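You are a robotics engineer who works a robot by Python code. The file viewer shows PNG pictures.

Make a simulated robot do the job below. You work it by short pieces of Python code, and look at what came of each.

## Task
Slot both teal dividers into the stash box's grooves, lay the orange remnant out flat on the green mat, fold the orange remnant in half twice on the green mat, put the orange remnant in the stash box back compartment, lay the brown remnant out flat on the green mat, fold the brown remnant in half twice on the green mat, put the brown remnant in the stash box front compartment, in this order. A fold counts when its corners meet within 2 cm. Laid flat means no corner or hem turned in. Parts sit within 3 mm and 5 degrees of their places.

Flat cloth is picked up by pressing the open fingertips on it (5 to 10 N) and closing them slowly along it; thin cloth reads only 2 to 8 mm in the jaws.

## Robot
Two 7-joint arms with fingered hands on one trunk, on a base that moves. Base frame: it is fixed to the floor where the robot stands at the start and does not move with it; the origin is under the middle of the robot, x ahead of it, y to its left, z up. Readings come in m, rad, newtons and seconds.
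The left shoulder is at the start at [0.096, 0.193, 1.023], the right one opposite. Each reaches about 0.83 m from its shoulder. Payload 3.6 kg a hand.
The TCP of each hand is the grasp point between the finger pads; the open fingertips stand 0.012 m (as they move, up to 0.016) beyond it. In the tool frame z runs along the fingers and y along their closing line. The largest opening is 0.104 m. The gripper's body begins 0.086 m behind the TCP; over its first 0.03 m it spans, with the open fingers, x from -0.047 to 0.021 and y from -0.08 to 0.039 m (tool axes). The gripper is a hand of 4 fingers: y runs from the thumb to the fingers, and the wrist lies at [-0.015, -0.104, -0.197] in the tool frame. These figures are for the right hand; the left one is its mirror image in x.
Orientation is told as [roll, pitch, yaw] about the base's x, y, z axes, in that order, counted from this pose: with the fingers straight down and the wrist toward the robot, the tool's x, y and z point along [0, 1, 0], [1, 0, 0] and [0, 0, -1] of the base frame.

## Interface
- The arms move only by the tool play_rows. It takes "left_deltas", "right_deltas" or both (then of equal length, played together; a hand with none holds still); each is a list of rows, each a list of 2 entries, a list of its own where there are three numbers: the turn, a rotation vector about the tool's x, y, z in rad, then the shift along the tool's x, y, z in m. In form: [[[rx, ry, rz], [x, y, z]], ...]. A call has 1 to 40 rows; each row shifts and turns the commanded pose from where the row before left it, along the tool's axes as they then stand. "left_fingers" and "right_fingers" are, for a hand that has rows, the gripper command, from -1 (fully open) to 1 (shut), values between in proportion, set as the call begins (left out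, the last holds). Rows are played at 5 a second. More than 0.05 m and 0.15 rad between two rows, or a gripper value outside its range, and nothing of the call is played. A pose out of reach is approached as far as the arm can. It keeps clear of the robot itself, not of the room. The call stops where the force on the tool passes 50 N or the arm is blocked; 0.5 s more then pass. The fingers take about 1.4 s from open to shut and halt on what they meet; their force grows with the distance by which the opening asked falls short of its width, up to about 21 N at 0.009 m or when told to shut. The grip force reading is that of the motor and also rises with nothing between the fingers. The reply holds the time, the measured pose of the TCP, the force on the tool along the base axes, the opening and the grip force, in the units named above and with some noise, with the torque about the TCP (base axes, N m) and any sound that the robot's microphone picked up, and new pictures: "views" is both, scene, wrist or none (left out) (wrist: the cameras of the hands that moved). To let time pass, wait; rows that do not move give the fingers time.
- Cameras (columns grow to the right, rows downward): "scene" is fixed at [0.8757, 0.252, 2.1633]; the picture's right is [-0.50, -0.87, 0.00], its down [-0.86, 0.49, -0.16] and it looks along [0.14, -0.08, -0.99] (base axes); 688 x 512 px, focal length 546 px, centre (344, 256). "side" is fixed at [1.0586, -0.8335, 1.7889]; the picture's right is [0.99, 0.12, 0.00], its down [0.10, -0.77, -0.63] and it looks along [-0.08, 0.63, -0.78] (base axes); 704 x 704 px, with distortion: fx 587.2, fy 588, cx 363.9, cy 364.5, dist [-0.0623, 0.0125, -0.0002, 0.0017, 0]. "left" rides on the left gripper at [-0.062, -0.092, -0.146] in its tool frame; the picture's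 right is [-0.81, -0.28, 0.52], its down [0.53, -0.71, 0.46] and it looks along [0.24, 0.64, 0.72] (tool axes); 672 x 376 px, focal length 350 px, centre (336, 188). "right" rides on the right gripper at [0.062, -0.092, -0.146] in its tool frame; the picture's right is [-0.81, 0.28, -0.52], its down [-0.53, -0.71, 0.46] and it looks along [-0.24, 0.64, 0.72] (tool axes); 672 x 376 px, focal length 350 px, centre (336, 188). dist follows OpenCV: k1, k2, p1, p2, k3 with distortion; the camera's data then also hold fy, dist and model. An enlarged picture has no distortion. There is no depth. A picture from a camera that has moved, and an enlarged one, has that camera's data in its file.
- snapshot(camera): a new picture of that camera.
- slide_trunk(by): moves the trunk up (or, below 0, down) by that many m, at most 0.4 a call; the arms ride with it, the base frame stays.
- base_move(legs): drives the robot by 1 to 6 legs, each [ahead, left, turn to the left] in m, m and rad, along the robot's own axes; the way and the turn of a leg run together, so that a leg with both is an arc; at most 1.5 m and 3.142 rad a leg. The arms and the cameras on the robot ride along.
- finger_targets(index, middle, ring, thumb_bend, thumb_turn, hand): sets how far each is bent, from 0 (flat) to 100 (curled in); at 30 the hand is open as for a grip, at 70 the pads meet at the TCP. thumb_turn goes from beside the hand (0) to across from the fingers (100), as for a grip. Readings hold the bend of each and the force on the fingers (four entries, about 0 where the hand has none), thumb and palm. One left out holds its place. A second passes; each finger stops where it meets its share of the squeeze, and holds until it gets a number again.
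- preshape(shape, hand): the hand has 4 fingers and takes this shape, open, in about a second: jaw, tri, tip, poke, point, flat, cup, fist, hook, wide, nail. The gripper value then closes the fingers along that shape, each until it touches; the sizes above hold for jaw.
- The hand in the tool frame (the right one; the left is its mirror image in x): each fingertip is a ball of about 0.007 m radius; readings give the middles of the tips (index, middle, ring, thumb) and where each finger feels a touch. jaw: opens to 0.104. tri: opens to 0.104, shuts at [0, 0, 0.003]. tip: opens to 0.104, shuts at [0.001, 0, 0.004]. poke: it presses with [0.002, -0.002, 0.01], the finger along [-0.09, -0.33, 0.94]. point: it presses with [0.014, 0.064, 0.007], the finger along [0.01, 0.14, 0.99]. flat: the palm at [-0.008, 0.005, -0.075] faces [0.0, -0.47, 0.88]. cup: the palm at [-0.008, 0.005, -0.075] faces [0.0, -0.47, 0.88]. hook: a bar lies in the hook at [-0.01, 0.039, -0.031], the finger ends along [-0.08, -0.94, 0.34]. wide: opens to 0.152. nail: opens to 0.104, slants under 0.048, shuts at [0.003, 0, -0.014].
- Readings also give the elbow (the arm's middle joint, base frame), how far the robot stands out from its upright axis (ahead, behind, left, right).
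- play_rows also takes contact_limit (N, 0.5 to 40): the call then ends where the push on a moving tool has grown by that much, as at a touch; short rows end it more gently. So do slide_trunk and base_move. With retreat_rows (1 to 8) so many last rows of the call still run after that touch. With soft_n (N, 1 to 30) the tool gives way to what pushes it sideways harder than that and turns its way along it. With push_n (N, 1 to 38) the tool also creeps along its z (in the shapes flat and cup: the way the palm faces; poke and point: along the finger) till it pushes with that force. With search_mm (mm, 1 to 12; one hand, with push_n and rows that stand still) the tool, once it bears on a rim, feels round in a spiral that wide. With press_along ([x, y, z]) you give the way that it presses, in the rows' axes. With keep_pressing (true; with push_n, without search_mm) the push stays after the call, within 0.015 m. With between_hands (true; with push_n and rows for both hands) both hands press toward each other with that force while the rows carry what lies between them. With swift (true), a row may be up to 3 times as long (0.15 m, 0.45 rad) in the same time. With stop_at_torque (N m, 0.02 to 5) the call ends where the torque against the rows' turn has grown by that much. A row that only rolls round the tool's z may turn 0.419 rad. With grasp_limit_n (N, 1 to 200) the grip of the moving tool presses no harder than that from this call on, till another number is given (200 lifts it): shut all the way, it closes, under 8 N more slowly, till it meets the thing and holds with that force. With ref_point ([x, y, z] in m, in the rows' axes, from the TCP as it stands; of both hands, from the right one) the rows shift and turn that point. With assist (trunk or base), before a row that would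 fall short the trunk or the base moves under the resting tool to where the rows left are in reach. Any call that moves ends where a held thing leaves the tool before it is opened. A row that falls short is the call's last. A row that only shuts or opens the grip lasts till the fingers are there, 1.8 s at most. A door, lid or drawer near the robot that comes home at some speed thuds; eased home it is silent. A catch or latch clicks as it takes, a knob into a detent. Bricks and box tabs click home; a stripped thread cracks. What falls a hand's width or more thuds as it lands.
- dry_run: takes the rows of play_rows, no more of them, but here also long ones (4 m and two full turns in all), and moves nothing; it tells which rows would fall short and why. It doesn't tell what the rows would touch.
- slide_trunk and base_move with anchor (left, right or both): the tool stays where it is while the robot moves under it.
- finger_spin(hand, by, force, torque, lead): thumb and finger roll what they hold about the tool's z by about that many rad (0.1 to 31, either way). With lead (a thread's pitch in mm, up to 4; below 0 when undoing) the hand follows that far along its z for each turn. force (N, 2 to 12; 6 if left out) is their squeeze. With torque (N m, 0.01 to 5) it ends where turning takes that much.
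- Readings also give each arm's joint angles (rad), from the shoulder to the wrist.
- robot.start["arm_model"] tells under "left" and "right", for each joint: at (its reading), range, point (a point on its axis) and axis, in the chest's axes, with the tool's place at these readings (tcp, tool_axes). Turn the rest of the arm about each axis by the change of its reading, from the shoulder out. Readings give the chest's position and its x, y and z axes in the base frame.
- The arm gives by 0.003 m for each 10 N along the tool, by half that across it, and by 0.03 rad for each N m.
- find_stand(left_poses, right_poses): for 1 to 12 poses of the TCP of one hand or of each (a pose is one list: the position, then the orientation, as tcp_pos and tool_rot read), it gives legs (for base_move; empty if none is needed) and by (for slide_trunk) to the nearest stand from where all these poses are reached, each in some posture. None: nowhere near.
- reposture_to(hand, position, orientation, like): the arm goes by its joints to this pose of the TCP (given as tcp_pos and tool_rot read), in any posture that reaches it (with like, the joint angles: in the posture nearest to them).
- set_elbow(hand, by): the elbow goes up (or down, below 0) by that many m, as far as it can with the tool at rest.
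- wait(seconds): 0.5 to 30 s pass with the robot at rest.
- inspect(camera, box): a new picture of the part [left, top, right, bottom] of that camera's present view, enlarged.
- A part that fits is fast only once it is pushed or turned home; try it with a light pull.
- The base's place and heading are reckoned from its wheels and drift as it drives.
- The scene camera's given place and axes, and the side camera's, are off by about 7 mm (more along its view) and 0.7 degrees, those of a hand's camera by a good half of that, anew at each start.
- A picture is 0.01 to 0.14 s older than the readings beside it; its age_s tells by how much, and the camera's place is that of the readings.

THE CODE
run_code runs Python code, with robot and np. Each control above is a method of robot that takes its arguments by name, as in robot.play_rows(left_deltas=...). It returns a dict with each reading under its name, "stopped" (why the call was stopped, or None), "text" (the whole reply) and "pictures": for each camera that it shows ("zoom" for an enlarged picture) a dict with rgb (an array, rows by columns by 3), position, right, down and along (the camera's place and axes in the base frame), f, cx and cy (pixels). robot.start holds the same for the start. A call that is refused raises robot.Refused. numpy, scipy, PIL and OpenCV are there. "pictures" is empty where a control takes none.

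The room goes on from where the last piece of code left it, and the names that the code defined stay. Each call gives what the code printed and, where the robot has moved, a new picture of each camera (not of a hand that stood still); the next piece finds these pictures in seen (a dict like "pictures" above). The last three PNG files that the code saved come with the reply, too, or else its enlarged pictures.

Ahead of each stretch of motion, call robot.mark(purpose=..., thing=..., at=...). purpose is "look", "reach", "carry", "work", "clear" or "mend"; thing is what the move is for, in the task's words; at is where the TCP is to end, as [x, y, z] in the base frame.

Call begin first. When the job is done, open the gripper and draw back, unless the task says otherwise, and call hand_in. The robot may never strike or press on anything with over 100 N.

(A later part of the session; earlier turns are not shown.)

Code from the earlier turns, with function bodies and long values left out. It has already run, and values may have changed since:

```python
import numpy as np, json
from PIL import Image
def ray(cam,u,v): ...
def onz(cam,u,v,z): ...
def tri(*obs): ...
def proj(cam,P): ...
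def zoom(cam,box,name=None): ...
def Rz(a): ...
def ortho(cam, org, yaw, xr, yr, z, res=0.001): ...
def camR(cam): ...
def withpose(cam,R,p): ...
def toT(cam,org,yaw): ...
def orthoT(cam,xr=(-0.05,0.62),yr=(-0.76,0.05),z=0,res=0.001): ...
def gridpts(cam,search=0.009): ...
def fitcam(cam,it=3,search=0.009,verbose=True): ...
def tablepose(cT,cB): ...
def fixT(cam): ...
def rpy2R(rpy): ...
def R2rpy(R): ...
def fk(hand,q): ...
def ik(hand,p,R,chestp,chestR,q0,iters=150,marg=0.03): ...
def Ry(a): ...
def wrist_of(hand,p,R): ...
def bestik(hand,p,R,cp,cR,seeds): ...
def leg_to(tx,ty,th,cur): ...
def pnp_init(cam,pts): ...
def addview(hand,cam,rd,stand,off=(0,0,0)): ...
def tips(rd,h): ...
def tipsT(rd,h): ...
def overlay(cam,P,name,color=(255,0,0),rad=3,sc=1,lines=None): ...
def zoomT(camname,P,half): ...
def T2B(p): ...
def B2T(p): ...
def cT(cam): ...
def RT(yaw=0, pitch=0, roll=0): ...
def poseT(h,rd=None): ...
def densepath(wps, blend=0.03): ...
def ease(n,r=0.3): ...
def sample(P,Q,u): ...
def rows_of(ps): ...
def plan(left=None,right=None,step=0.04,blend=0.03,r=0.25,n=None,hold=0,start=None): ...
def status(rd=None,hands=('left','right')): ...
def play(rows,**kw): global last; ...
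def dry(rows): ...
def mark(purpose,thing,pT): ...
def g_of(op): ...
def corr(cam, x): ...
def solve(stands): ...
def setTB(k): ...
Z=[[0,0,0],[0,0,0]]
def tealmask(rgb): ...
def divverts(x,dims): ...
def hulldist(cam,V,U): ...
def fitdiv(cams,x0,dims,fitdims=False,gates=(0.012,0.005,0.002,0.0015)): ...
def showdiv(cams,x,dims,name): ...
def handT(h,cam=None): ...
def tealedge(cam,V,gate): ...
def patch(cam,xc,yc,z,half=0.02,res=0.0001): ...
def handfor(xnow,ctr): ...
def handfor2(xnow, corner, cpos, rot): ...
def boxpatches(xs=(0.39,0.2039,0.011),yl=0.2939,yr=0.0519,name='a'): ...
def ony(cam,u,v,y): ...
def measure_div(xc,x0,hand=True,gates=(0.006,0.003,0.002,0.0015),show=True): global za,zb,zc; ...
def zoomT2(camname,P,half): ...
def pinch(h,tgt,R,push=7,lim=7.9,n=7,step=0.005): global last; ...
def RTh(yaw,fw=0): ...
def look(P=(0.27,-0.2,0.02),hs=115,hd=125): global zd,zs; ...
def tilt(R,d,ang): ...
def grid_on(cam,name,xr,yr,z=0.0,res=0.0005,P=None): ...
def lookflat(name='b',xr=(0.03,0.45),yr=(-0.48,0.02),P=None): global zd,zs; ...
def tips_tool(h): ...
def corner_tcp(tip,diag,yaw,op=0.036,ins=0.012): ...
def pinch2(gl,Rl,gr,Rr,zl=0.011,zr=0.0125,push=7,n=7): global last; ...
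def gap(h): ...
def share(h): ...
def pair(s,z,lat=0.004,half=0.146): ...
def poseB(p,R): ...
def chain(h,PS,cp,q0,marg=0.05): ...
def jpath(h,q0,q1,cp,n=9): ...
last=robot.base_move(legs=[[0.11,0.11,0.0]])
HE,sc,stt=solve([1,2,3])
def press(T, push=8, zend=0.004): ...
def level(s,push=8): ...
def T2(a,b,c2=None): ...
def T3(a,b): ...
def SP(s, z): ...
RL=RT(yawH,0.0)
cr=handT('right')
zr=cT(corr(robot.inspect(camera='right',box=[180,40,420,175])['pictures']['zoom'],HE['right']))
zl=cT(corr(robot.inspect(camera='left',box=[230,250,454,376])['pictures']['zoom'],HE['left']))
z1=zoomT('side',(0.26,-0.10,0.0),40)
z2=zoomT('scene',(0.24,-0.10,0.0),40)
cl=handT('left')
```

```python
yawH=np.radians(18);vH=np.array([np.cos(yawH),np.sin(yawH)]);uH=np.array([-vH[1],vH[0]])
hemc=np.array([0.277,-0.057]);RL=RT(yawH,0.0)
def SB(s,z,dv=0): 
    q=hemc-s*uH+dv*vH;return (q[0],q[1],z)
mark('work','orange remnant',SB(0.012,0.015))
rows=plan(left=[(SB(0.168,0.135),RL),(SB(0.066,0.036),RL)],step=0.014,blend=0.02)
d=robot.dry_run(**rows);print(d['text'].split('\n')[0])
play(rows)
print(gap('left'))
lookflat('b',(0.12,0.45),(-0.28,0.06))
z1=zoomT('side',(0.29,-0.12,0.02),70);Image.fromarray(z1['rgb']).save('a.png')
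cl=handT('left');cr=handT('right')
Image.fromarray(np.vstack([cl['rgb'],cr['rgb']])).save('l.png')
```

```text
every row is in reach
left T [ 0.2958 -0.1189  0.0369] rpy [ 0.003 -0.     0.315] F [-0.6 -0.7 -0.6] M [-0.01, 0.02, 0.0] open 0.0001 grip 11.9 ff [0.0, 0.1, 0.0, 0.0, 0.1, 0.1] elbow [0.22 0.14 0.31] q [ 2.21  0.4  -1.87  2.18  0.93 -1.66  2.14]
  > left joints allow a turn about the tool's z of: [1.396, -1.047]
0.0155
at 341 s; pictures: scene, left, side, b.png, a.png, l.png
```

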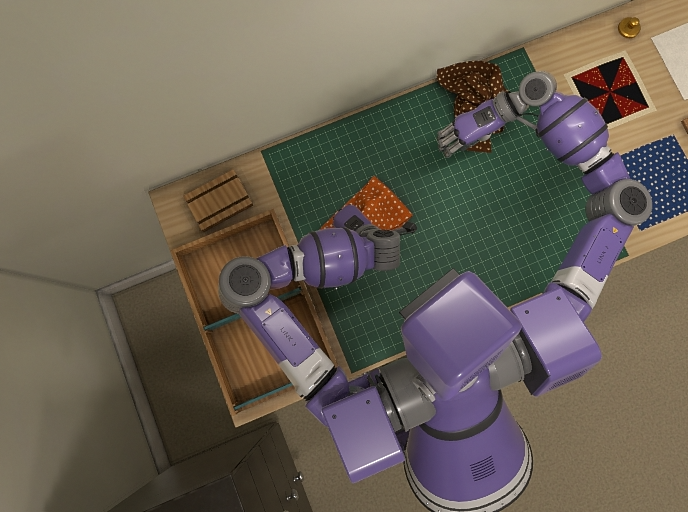

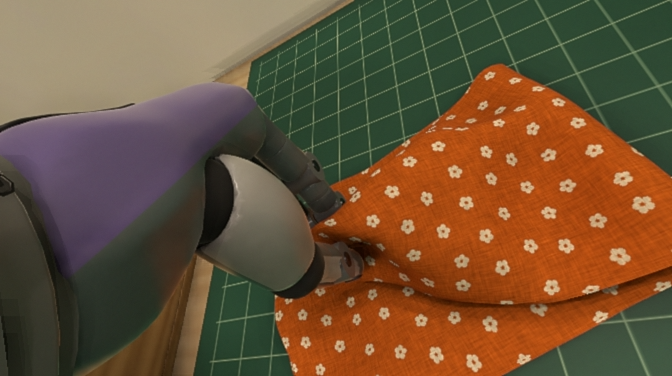

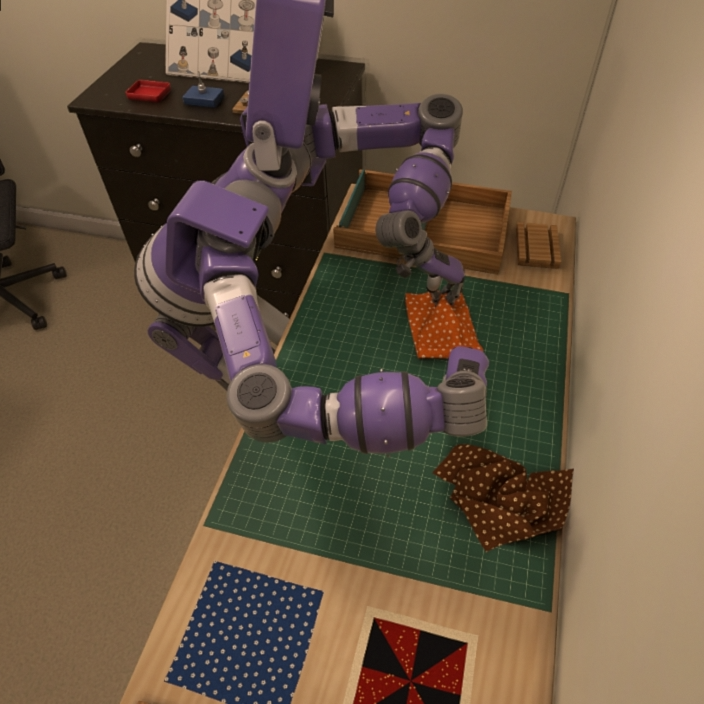

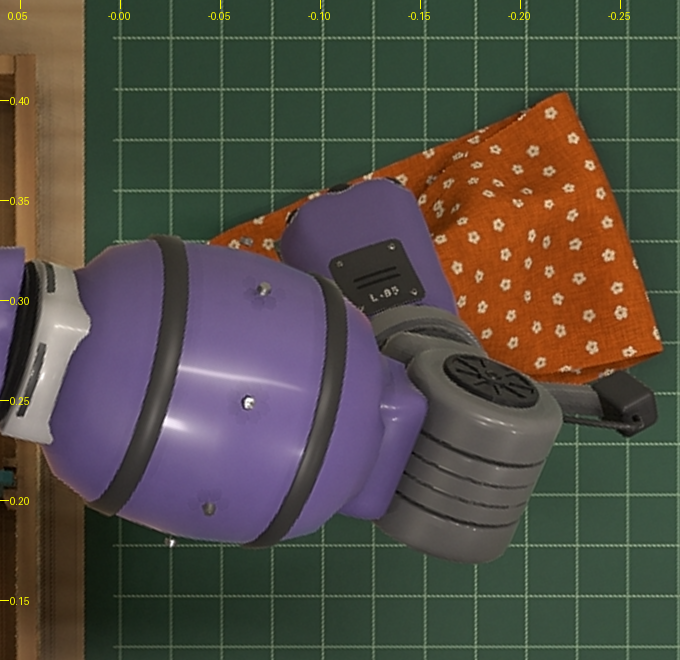

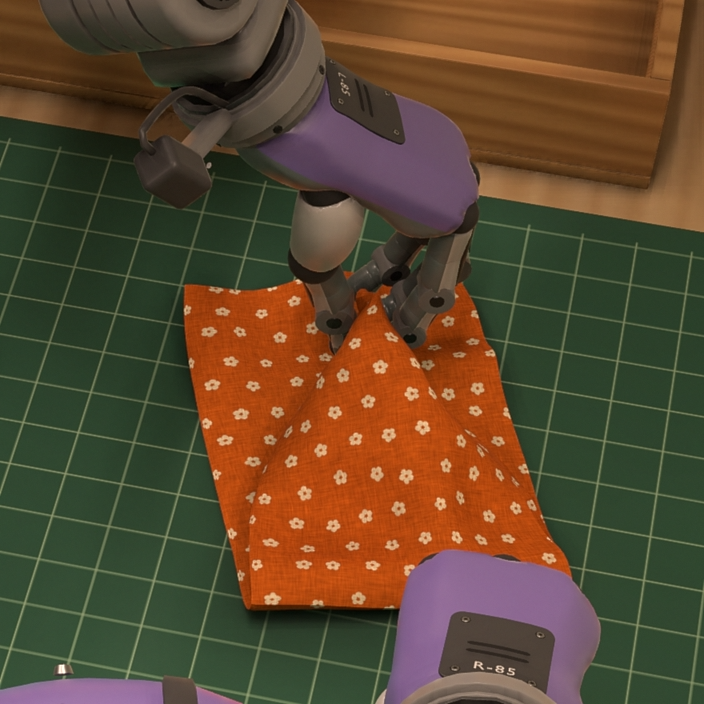

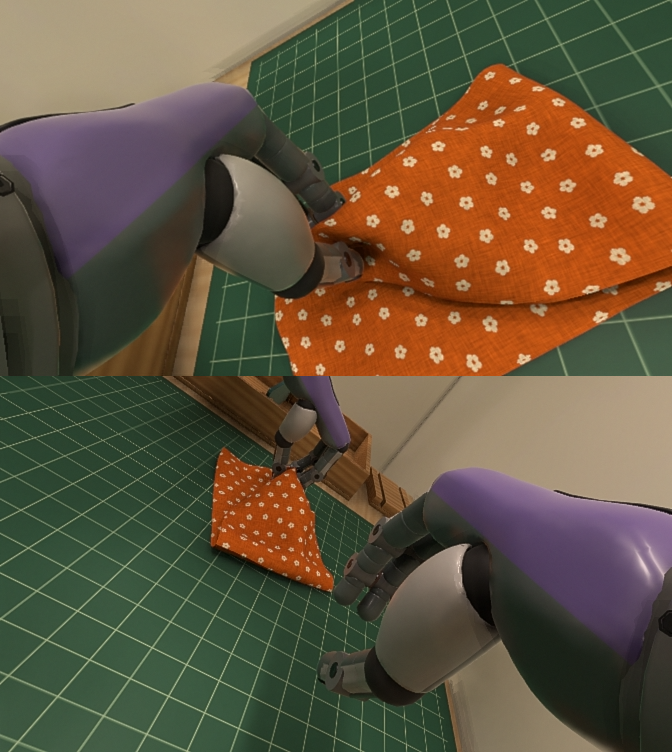

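```python
print(onz(z1,184,284,0.005),onz(z1,468,284,0.003),onz(z1,248,606,0.006))
yawH=np.radians(20.5);vH=np.array([np.cos(yawH),np.sin(yawH)]);uH=np.array([-vH[1],vH[0]])
hemc=np.array([0.269,-0.0595]);RL=RT(yawH,0.0)
play(plan(left=[(SB(0.026,0.028),RL)],step=0.008))
lookflat('b',(0.12,0.45),(-0.28,0.06))
z1=zoomT('side',(0.29,-0.12,0.02),70);Image.fromarray(z1['rgb']).save('a.png')
cl=handT('left');grid_on(cl,'c',(0.18,0.42),(-0.28,0.0),0.003,res=0.0004)
```

```text
[ 0.2052 -0.0796  0.005 ] [ 0.333 -0.046  0.003] [ 0.2708 -0.2628  0.006 ]
left T [ 0.2795 -0.0835  0.0273] rpy [-0.002 -0.001  0.361] F [-0.2 -0.2  0.8] M [0.0, 0.0, 0.0] open 0.0001 grip 11.8 ff [0.0, 0.0, 0.0, 0.0, 0.1, 0.0] elbow [0.2  0.17 0.31] q [ 2.2   0.5  -1.91  2.29  0.88 -1.68  2.2 ]
  > left joints allow a turn about the tool's z of: [1.396, -1.047]
at 343 s; pictures: scene, left, side, b.png, a.png, c.png
```

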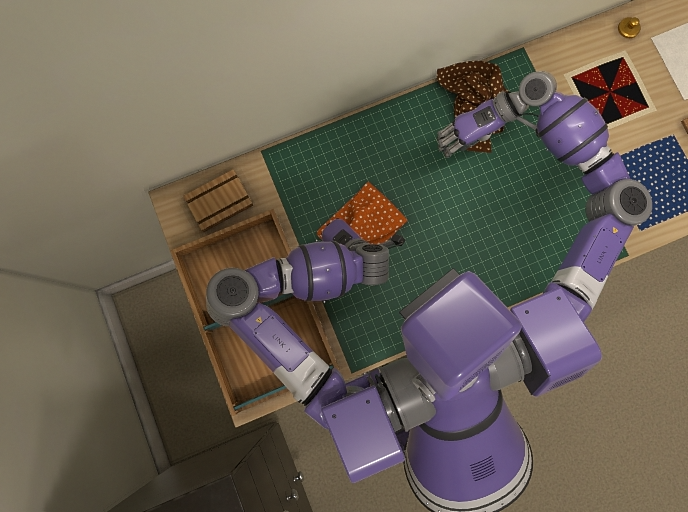

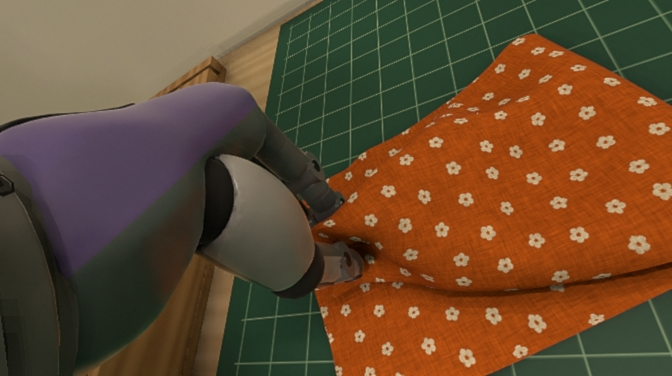

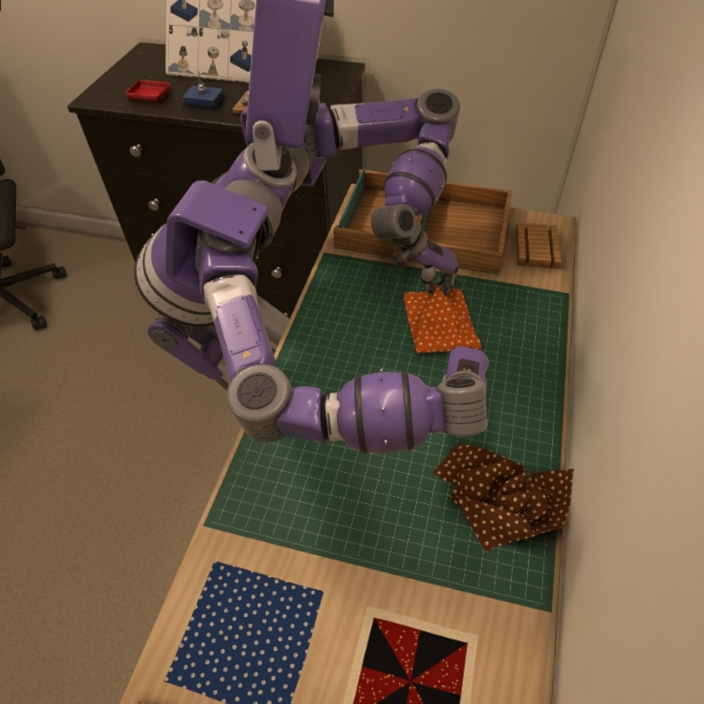

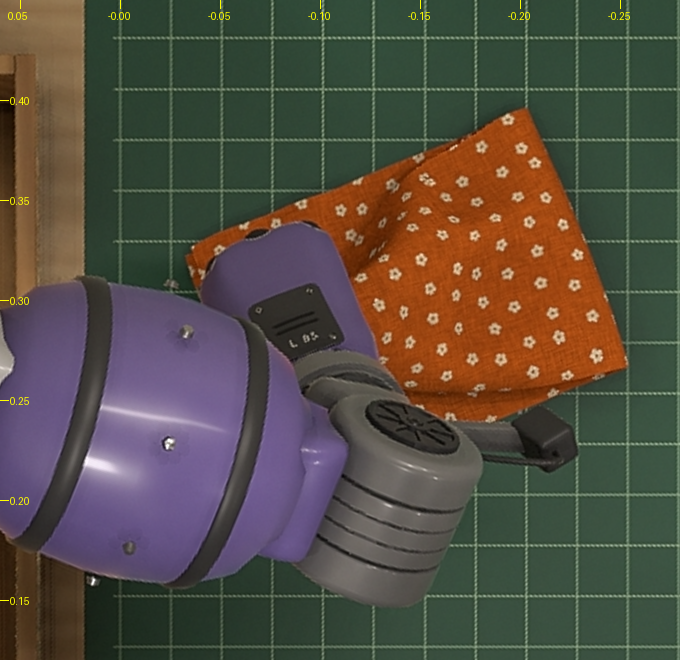

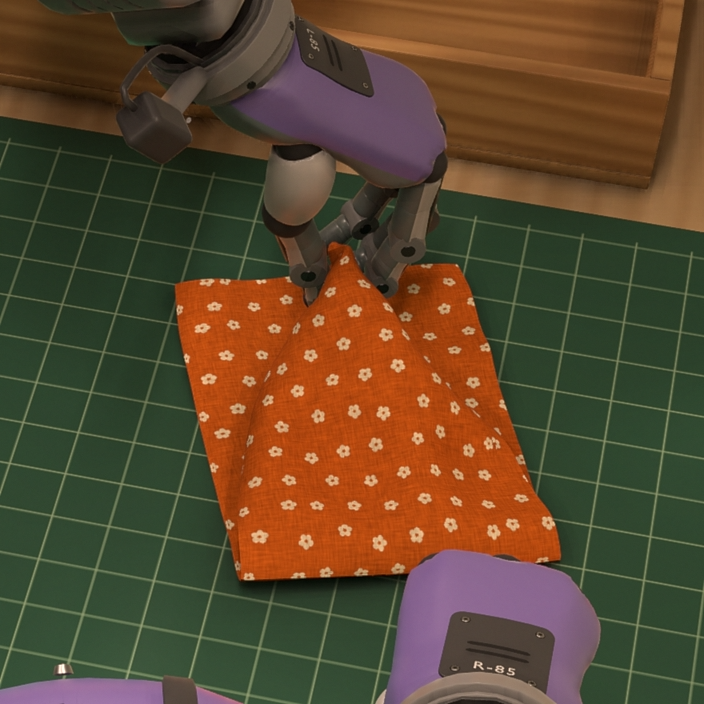

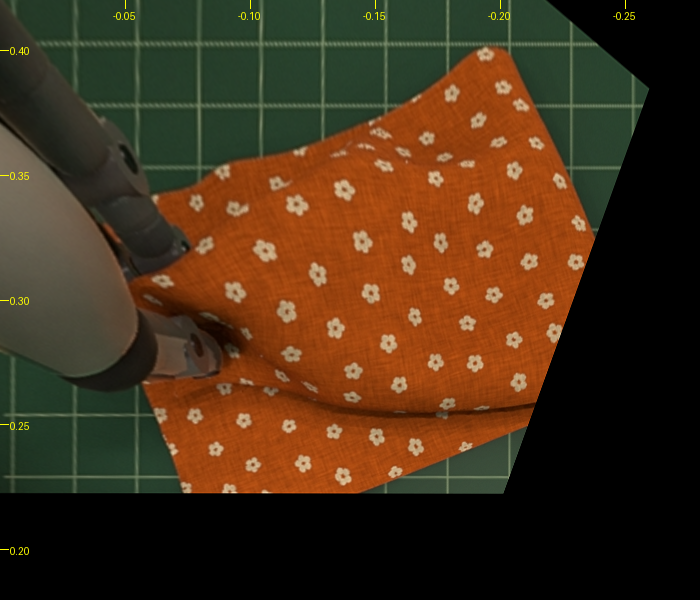

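```python
zl=cT(corr(robot.inspect(camera='left',box=[270,190,430,310])['pictures']['zoom'],HE['left']))
z1=zoomT('side',(0.28,-0.08,0.02),25);Image.fromarray(z1['rgb']).save('a.png')
zr=cT(corr(robot.inspect(camera='right',box=[230,50,350,118])['pictures']['zoom'],HE['right']))
Image.fromarray(np.vstack([zl['rgb'],zr['rgb']])).save('l.png')
```

```text
at 343 s; pictures: a.png, l.png
```

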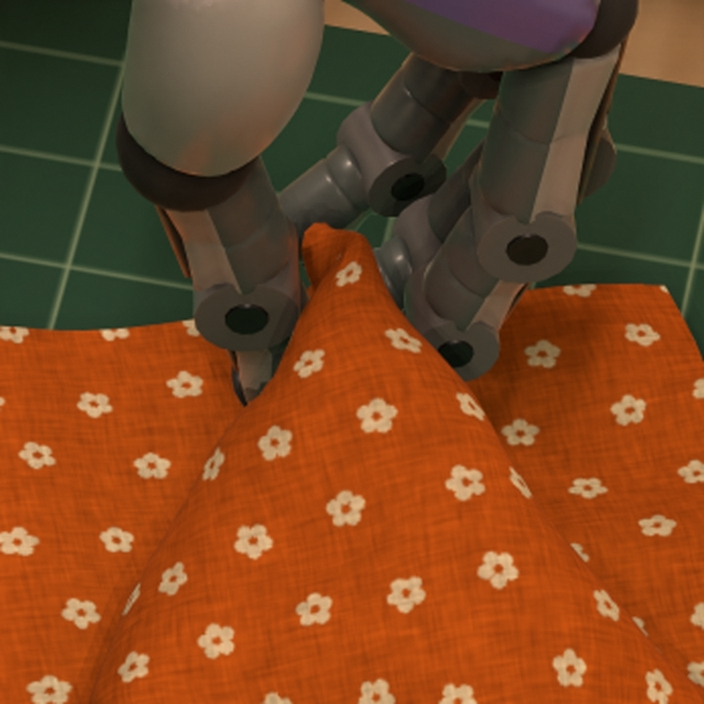

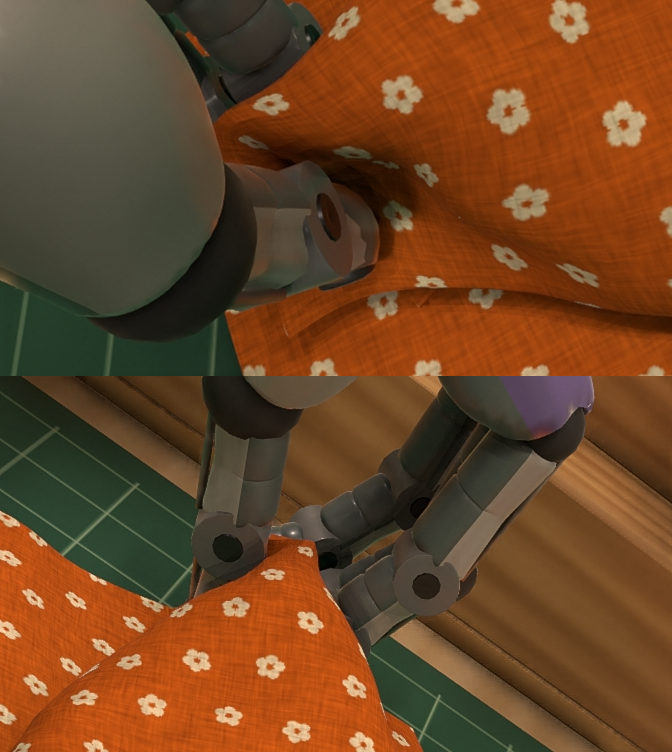

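```python
hemc=np.array([0.263,-0.0555])
play(plan(left=[(SB(0.022,0.023),RL)],step=0.005,r=0))
play(plan(left=[(SB(0.022,0.008),RL)],step=0.004,r=0),contact_limit=3)
play({'left_deltas':[Z]*2},push_n=5);print(share('left'))
play({'left_deltas':[Z]*3},push_n=5,left_fingers=g_of(0.035));print(share('left'));print(tipsT(last,'left'))
z1=zoomT('side',(0.29,-0.12,0.02),60);Image.fromarray(z1['rgb']).save('a.png')
zl=cT(corr(robot.inspect(camera='left',box=[230,150,560,376])['pictures']['zoom'],HE['left']));Image.fromarray(zl['rgb']).save('l.png')
```

```text
left T [ 0.271  -0.0779  0.0231] rpy [-0.001 -0.001  0.359] F [ 0.2 -0.4  1.7] M [0.0, -0.01, 0.0] open 0.0001 grip 11.6 ff [0.1, 0.0, 0.0, 0.1, 0.0, 0.1] elbow [0.21 0.17 0.3 ] q [ 2.19  0.52 -1.92  2.33  0.86 -1.69  2.22]
  > left joints allow a turn about the tool's z of: [1.396, -0.873]
STOPPED: stopped in row 3 (left hand): the force on the tool changed by as much as was asked; the commanded pose now lies on the row's line, as far along as the tool got
left T [ 0.2703 -0.0763  0.0179] rpy [-0.002 -0.001  0.359] F [ 1.  -0.7  1.6] M [-0.06, -0.04, -0.04] open 0.0001 grip 12.3 ff [0.0, 0.0, 0.0, 0.0, 0.1, 0.1] elbow [0.2  0.18 0.3 ] q [ 2.17  0.53 -1.93  2.32  0.84 -1.68  2.22]
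  > left joints allow a turn about the tool's z of: [1.396, -0.873]
  > stopped in row 3 (left hand): the force on the tool changed by as much as was asked; the commanded pose now lies on the row's line, as far along as the tool got
left T [ 0.2699 -0.0761  0.0166] rpy [-0.002 -0.003  0.359] F [ 0.2 -1.9  4.3] M [-0.01, -0.03, 0.03] open 0.0001 grip 12.0 ff [0.1, 0.0, 0.0, 0.0, 0.0, 0.0] elbow [0.21 0.18 0.3 ] q [ 2.17  0.53 -1.93  2.33  0.84 -1.69  2.22]
  > left joints allow a turn about the tool's z of: [1.396, -0.873]
(0.0062, 4.3)
left T [ 0.2689 -0.0772  0.0129] rpy [-0.001 -0.001  0.359] F [0.5 0.3 1.3] M [0.0, -0.04, -0.01] open 0.0352 grip 0.0 ff [0.0, 0.1, 0.0, 0.0, 0.0, 0.0] elbow [0.2  0.18 0.3 ] q [ 2.16  0.52 -1.94  2.32  0.83 -1.68  2.22]
  > left joints allow a turn about the tool's z of: [1.396, -0.873]
(0.0299, 1.3)
[[ 0.2941 -0.0739  0.0087]
 [ 0.2877 -0.0577  0.0097]
 [ 0.2826 -0.043   0.0115]
 [ 0.2444 -0.0873  0.0097]]
at 348 s; pictures: scene, left, side, a.png, l.png
```

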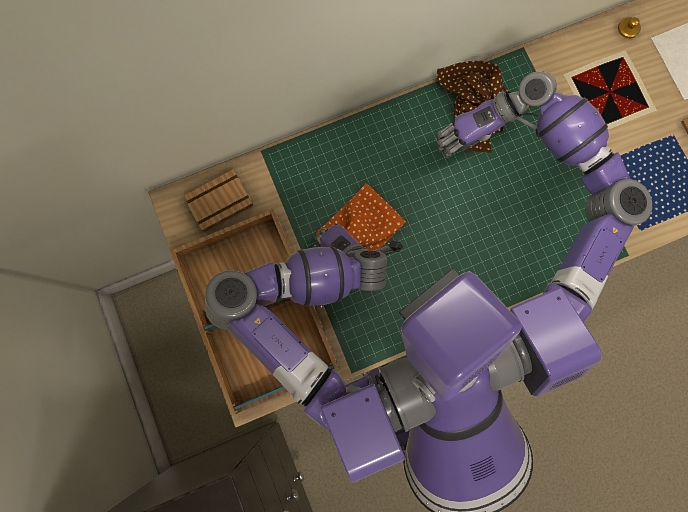

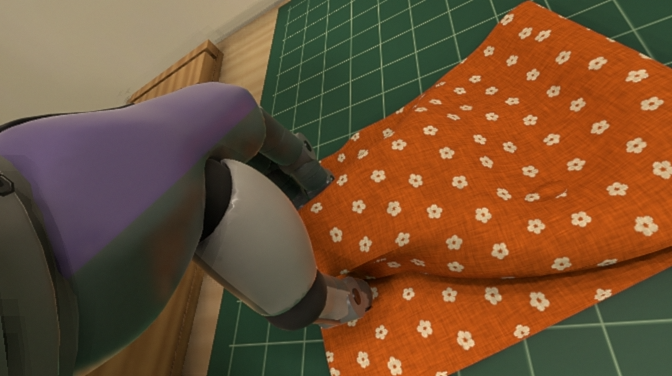

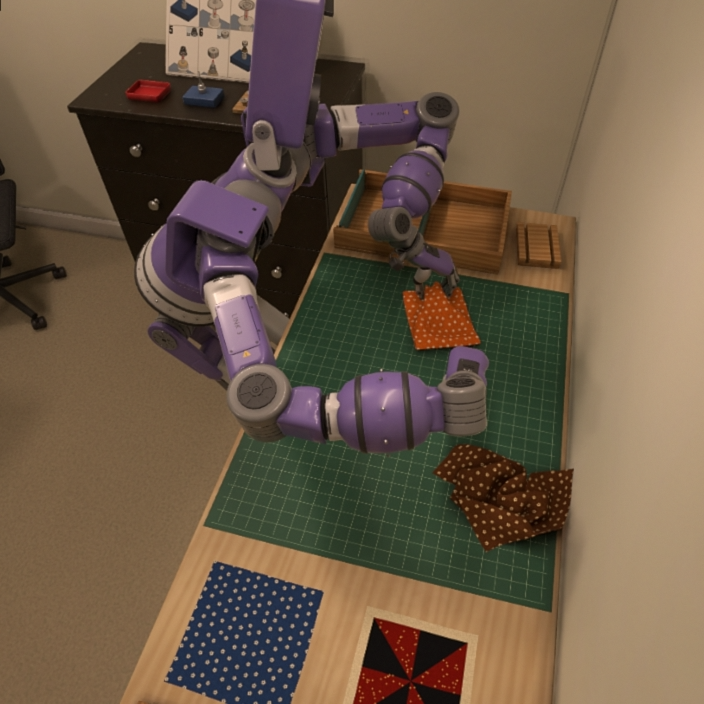

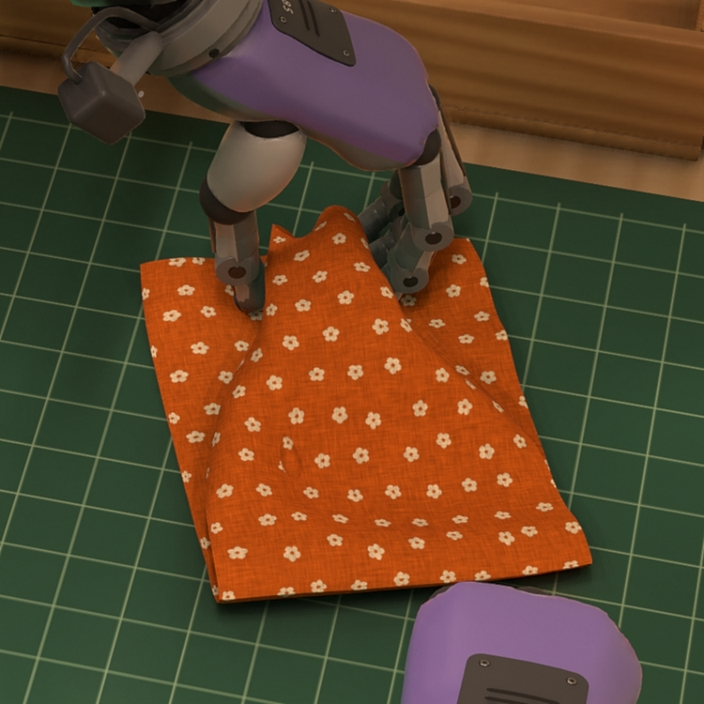

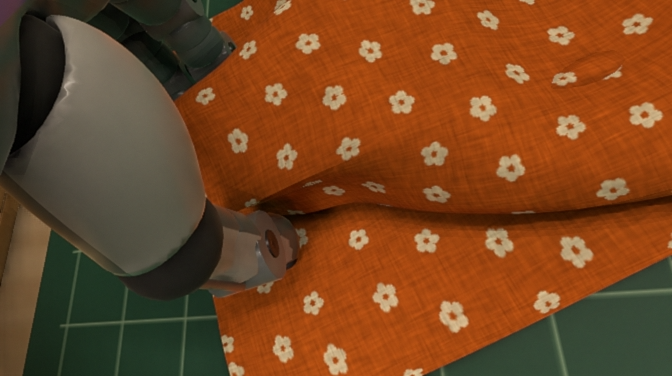

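```python
p,R=poseT('left')
play(plan(left=[((p[0]+0.002,p[1],0.022),RL),((p[0]+0.012,p[1]+0.01,0.075),RL)],step=0.014,blend=0.005),left_fingers=g_of(0.075))
z1=zoomT('side',(0.29,-0.12,0.02),60);Image.fromarray(z1['rgb']).save('a.png')
zl=cT(corr(robot.inspect(camera='left',box=[250,150,620,376])['pictures']['zoom'],HE['left']))
zr=cT(corr(robot.inspect(camera='right',box=[190,60,370,200])['pictures']['zoom'],HE['right']))
Image.fromarray(np.vstack([zl['rgb'],zr['rgb']])).save('l.png')
```

```text
left T [ 0.2827 -0.0662  0.0761] rpy [-0.001 -0.001  0.359] F [ 0.2  0.  -0.1] M [-0.01, 0.01, -0.02] open 0.0739 grip 0.0 ff [0.0, 0.0, 0.0, 0.0, 0.0, 0.1] elbow [0.19 0.2  0.33] q [ 2.29  0.6  -1.82  2.34  1.   -1.7   2.11]
  > left joints allow a turn about the tool's z of: [4.712, -1.047]
at 349 s; pictures: scene, left, side, a.png, l.png
```

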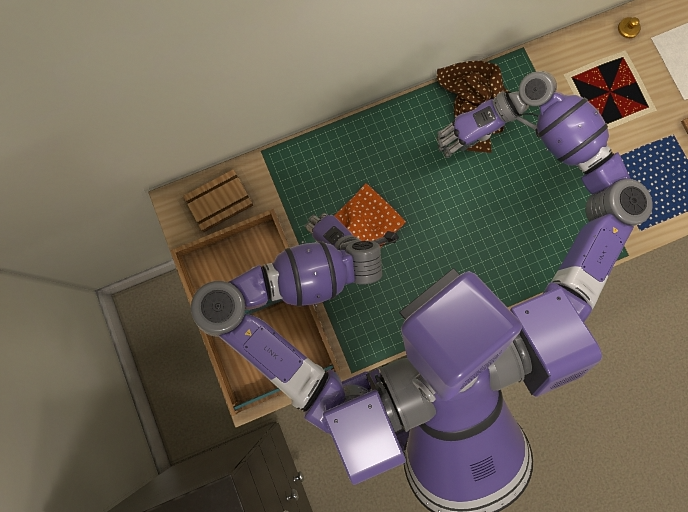

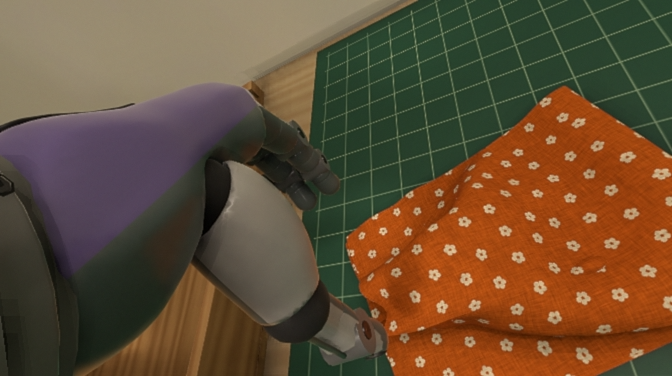

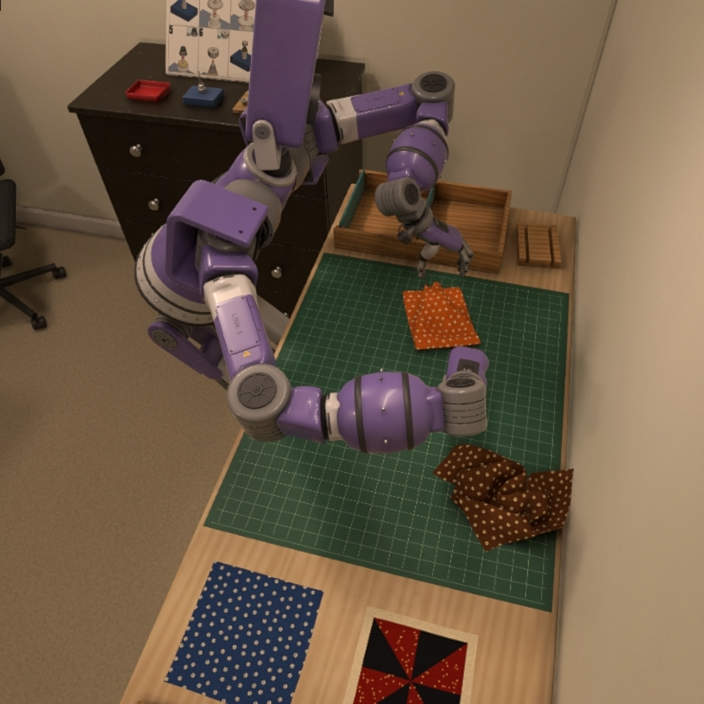

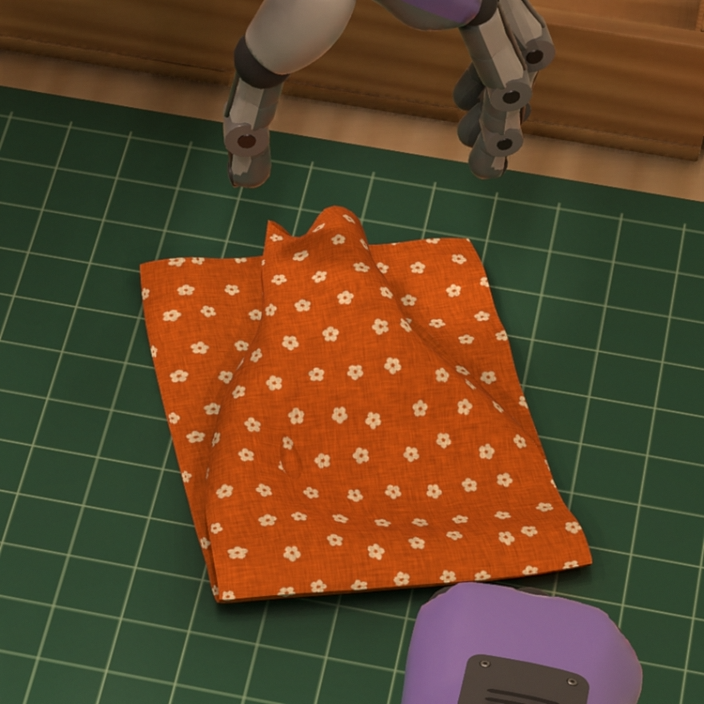

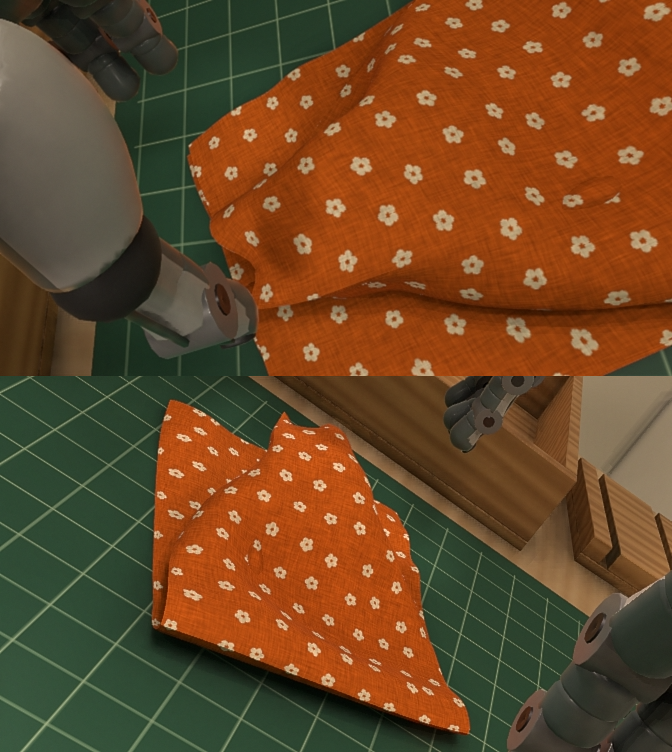

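```python
tgt=(0.262,0.0,0.085);RLo=RT(-1.21,0.55)
rows=plan(left=[((0.285,-0.04,0.10),RT(-0.3,0.15)),(tgt,RLo)],step=0.03,blend=0.03)
d=robot.dry_run(**rows);print(d['text'].split('\n')[0:2])
if 'every row' in d['text']:
    mark('mend','orange remnant',tgt)
    play(rows,left_fingers=g_of(0.03))
    lookflat('b',(0.12,0.45),(-0.28,0.06))
    cl=handT('left');uv=proj(cl,(0.265,-0.06,0.015))[0];print(uv)
    zl=cT(corr(robot.inspect(camera='left',box=[int(uv[0]-110),int(uv[1]-62),int(uv[0]+110),int(uv[1]+62)])['pictures']['zoom'],HE['left']))
    Image.fromarray(zl['rgb']).resize((1008,564)).save('l.png')
```

```text
['every row is in reach', 'left fingertips at the last pose, as now bent (base frame): [[1.094, 0.176, 0.924], [1.111, 0.181, 0.924], [1.126, 0.186, 0.927], [1.083, 0.253, 0.878]]']
left T [ 0.2867 -0.0367  0.0978] rpy [-0.009 -0.174 -0.364] F [ 0.2 -0.3  0.4] M [0.0, 0.03, -0.02] open 0.0306 grip 0.1 ff [0.1, 0.1, 0.0, 0.0, 0.0, 0.1] elbow [0.09 0.31 0.32] q [ 2.34  1.08 -1.91  2.51  0.71 -1.07  1.34]
  > left hand out of reach, approached as far as the arm can: row 11 (row 11: joint 4 at its end (1 is at the shoulder); short by 0.004 m and 0.052 rad)
  > left joints allow a turn about the tool's z of: [0.698, 0.0]
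[451.1147 304.4764]
at 352 s; pictures: scene, left, side, b.png, a.png, l.png
```

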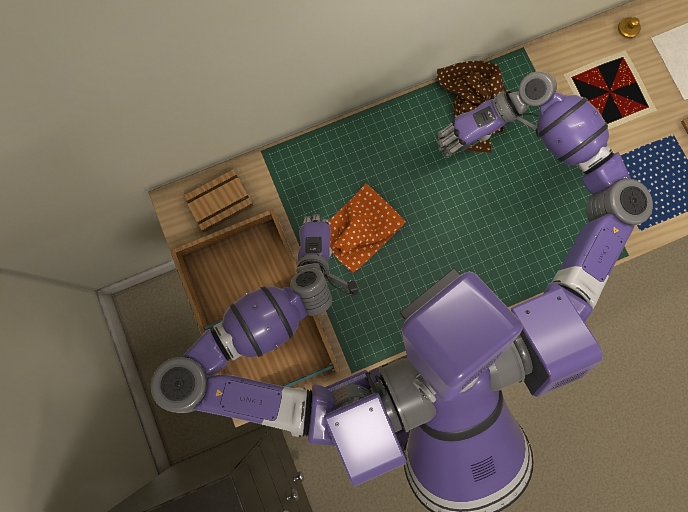

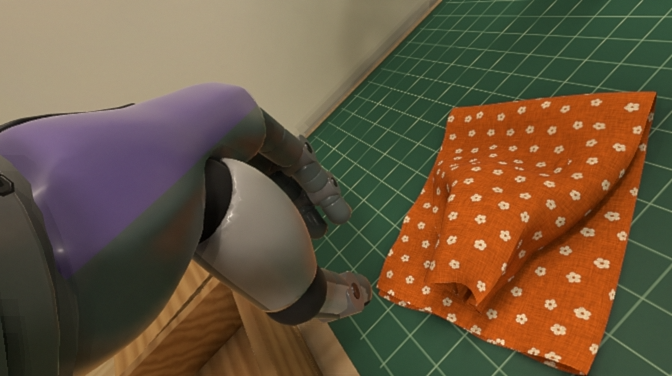

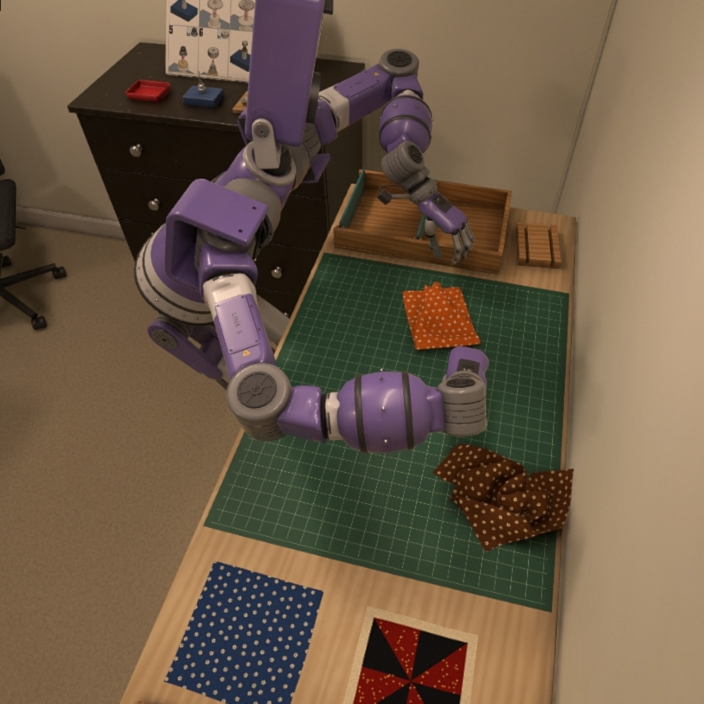

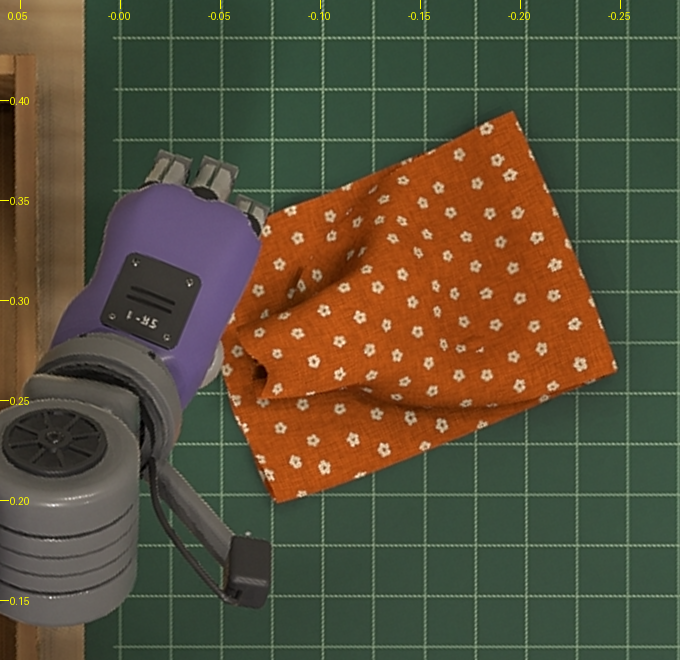

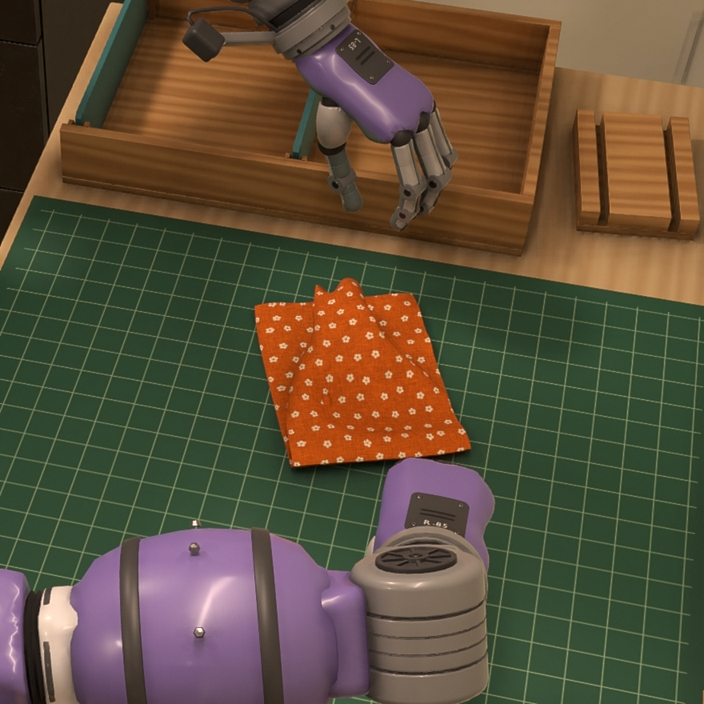

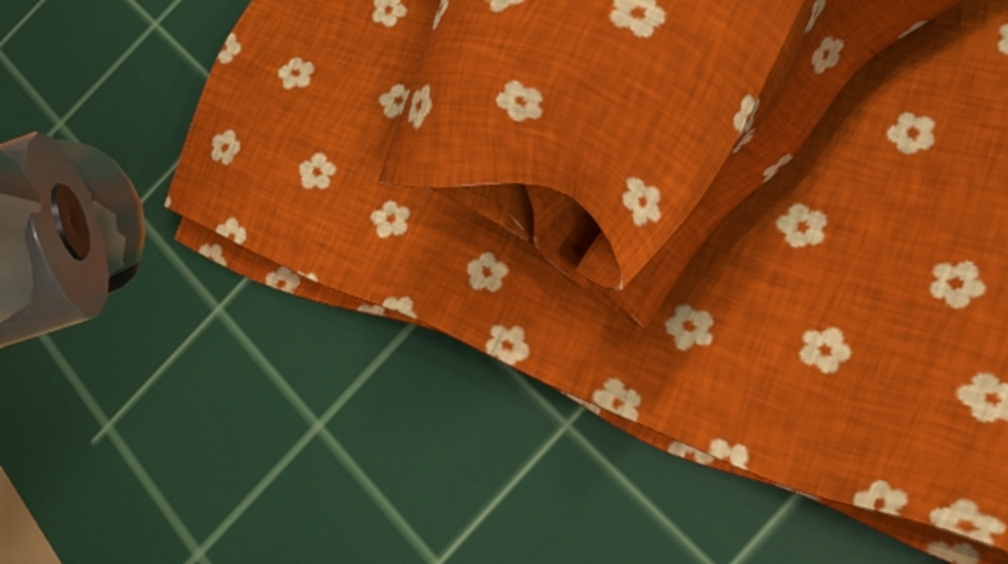

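```python
z2=zoomT('scene',(0.265,-0.07,0.01),22);Image.fromarray(z2['rgb']).save('b.png')
z1=zoomT('side',(0.265,-0.07,0.01),25);Image.fromarray(z1['rgb']).save('a.png')
zr=cT(corr(robot.inspect(camera='right',box=[215,60,325,122])['pictures']['zoom'],HE['right']));Image.fromarray(zr['rgb']).save('r.png')
```

```text
at 352 s; pictures: b.png, a.png, r.png
```

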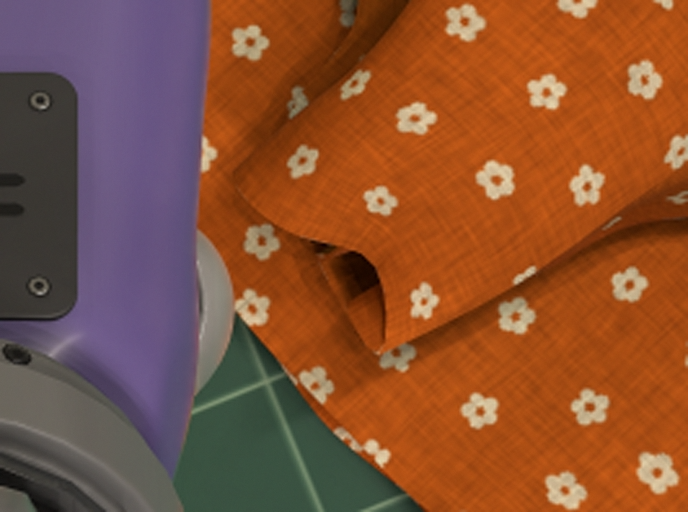

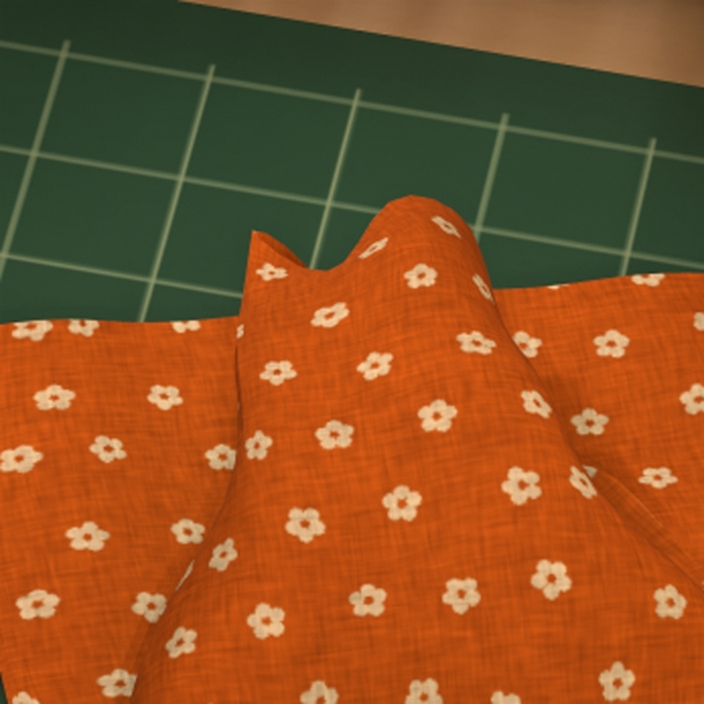

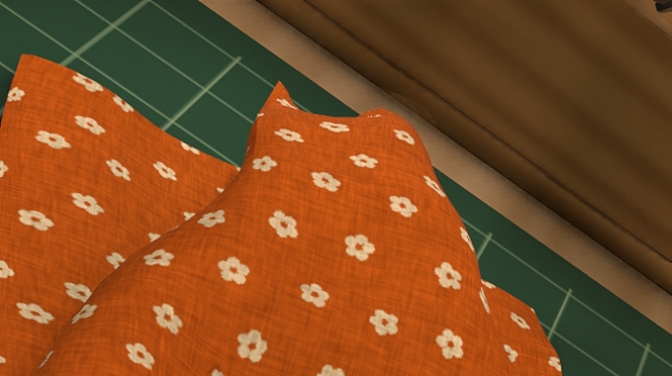

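```python
k=2/3
def uvw(p): return np.round([(p[:2]-hemc)@vH,-(p[:2]-hemc)@uH,p[2]],4)
for nm,obs in dict(nearpeak=[(zl,622*k,288*k),(z1,253,231),(zr,279,81),(z2,384,348)],
  farbend=[(zl,381*k,182*k),(z2,233,175)],
  dip=[(zl,560*k,190*k),(z2,365,257),(z1,322,270)],
  E=[(zl,640*k,325*k),(z2,378,353)],
  inner=[(zl,535*k,242*k),(z2,320,258)],
  flower=[(zl,520*k,100*k),(z2,380,200),(z1,372,247)],
  flower2=[(zl,641*k,200*k),(z2,424,301),(z1,271,272)],
  ).items():
    p,e=tri(*obs);print(nm,p,uvw(p),e)
print('base far corner',uvw(onz(zl,166*k,205*k,0.004)),uvw(onz(zl,176*k,237*k,0.002)))
print('base near corner',uvw(np.array([0.199,-0.078,0])))
```

```text
nearpeak [ 0.2468 -0.0681  0.031 ] [-0.0196  0.0062  0.031 ] [0.0009, 0.0007, 0.001, 0.0001]
farbend [ 0.2822 -0.0579  0.0252] [0.0171 0.009  0.0252] [0.0006, 0.0006]
dip [ 0.2601 -0.0721  0.0301] [-0.0086  0.0145  0.0301] [0.0008, 0.0017, 0.0013]
E [ 0.2492 -0.0679  0.0139] [-0.0173  0.0068  0.0139] [0.0001, 0.0001]
inner [ 0.2667 -0.0662  0.0134] [-0.0003  0.0113  0.0134] [0.0008, 0.0008]
flower [ 0.2667 -0.0766  0.0405] [-0.0039  0.0211  0.0405] [0.0009, 0.0007, 0.0002]
flower2 [ 0.251  -0.0773  0.0321] [-0.0189  0.0162  0.0321] [0.0007, 0.0006, 0.0001]
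base far corner [ 0.0632 -0.0012  0.004 ] [ 0.0601 -0.005   0.002 ]
base near corner [-0.0678 -0.0013  0.    ]
at 352 s; pictures: none, as the robot has not moved
```

```python
RLo=RT(-1.21,0.55)
tgt=SB(-0.045,0.07,0.012)
rows=plan(left=[((0.305,-0.03,0.10),RT(-0.75,0.3)),(tgt,RLo)],step=0.025,blend=0.03)
d=robot.dry_run(**rows);print(tgt,d['text'].split('\n')[0:2])
if 'every row' in d['text']:
    mark('mend','orange remnant',tgt)
    play(rows)
    cl=handT('left');uv=proj(cl,(0.265,-0.065,0.022))[0];print(uv,cl['position'])
    zl=cT(corr(robot.inspect(camera='left',box=[int(uv[0]-80),int(uv[1]-45),int(uv[0]+80),int(uv[1]+45)])['pictures']['zoom'],HE['left']))
    Image.fromarray(zl['rgb']).resize((1344,752)).save('l.png')
```

```text
(np.float64(0.2584807341143048), np.float64(-0.009147262908708504), 0.07) ['every row is in reach', 'left fingertips at the last pose, as now bent (base frame): [[1.084, 0.186, 0.898], [1.1, 0.19, 0.898], [1.116, 0.195, 0.901], [1.081, 0.225, 0.875]]']
left T [ 0.2574 -0.0104  0.0702] rpy [-0.003 -0.552 -1.208] F [ 0.3 -0.5 -0.3] M [0.0, 0.0, 0.0] open 0.0306 grip 0.1 ff [0.1, 0.2, 0.1, 0.1, 0.0, 0.1] elbow [-0.01  0.35  0.28] q [ 2.    1.44 -1.84  2.17  2.67 -0.41 -1.49]
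  > left joints allow a turn about the tool's z of: [2.967, -0.175]
[393.1491 247.2553] [0.1448 0.1138 0.1428]
at 355 s; pictures: scene, left, side, l.png
```

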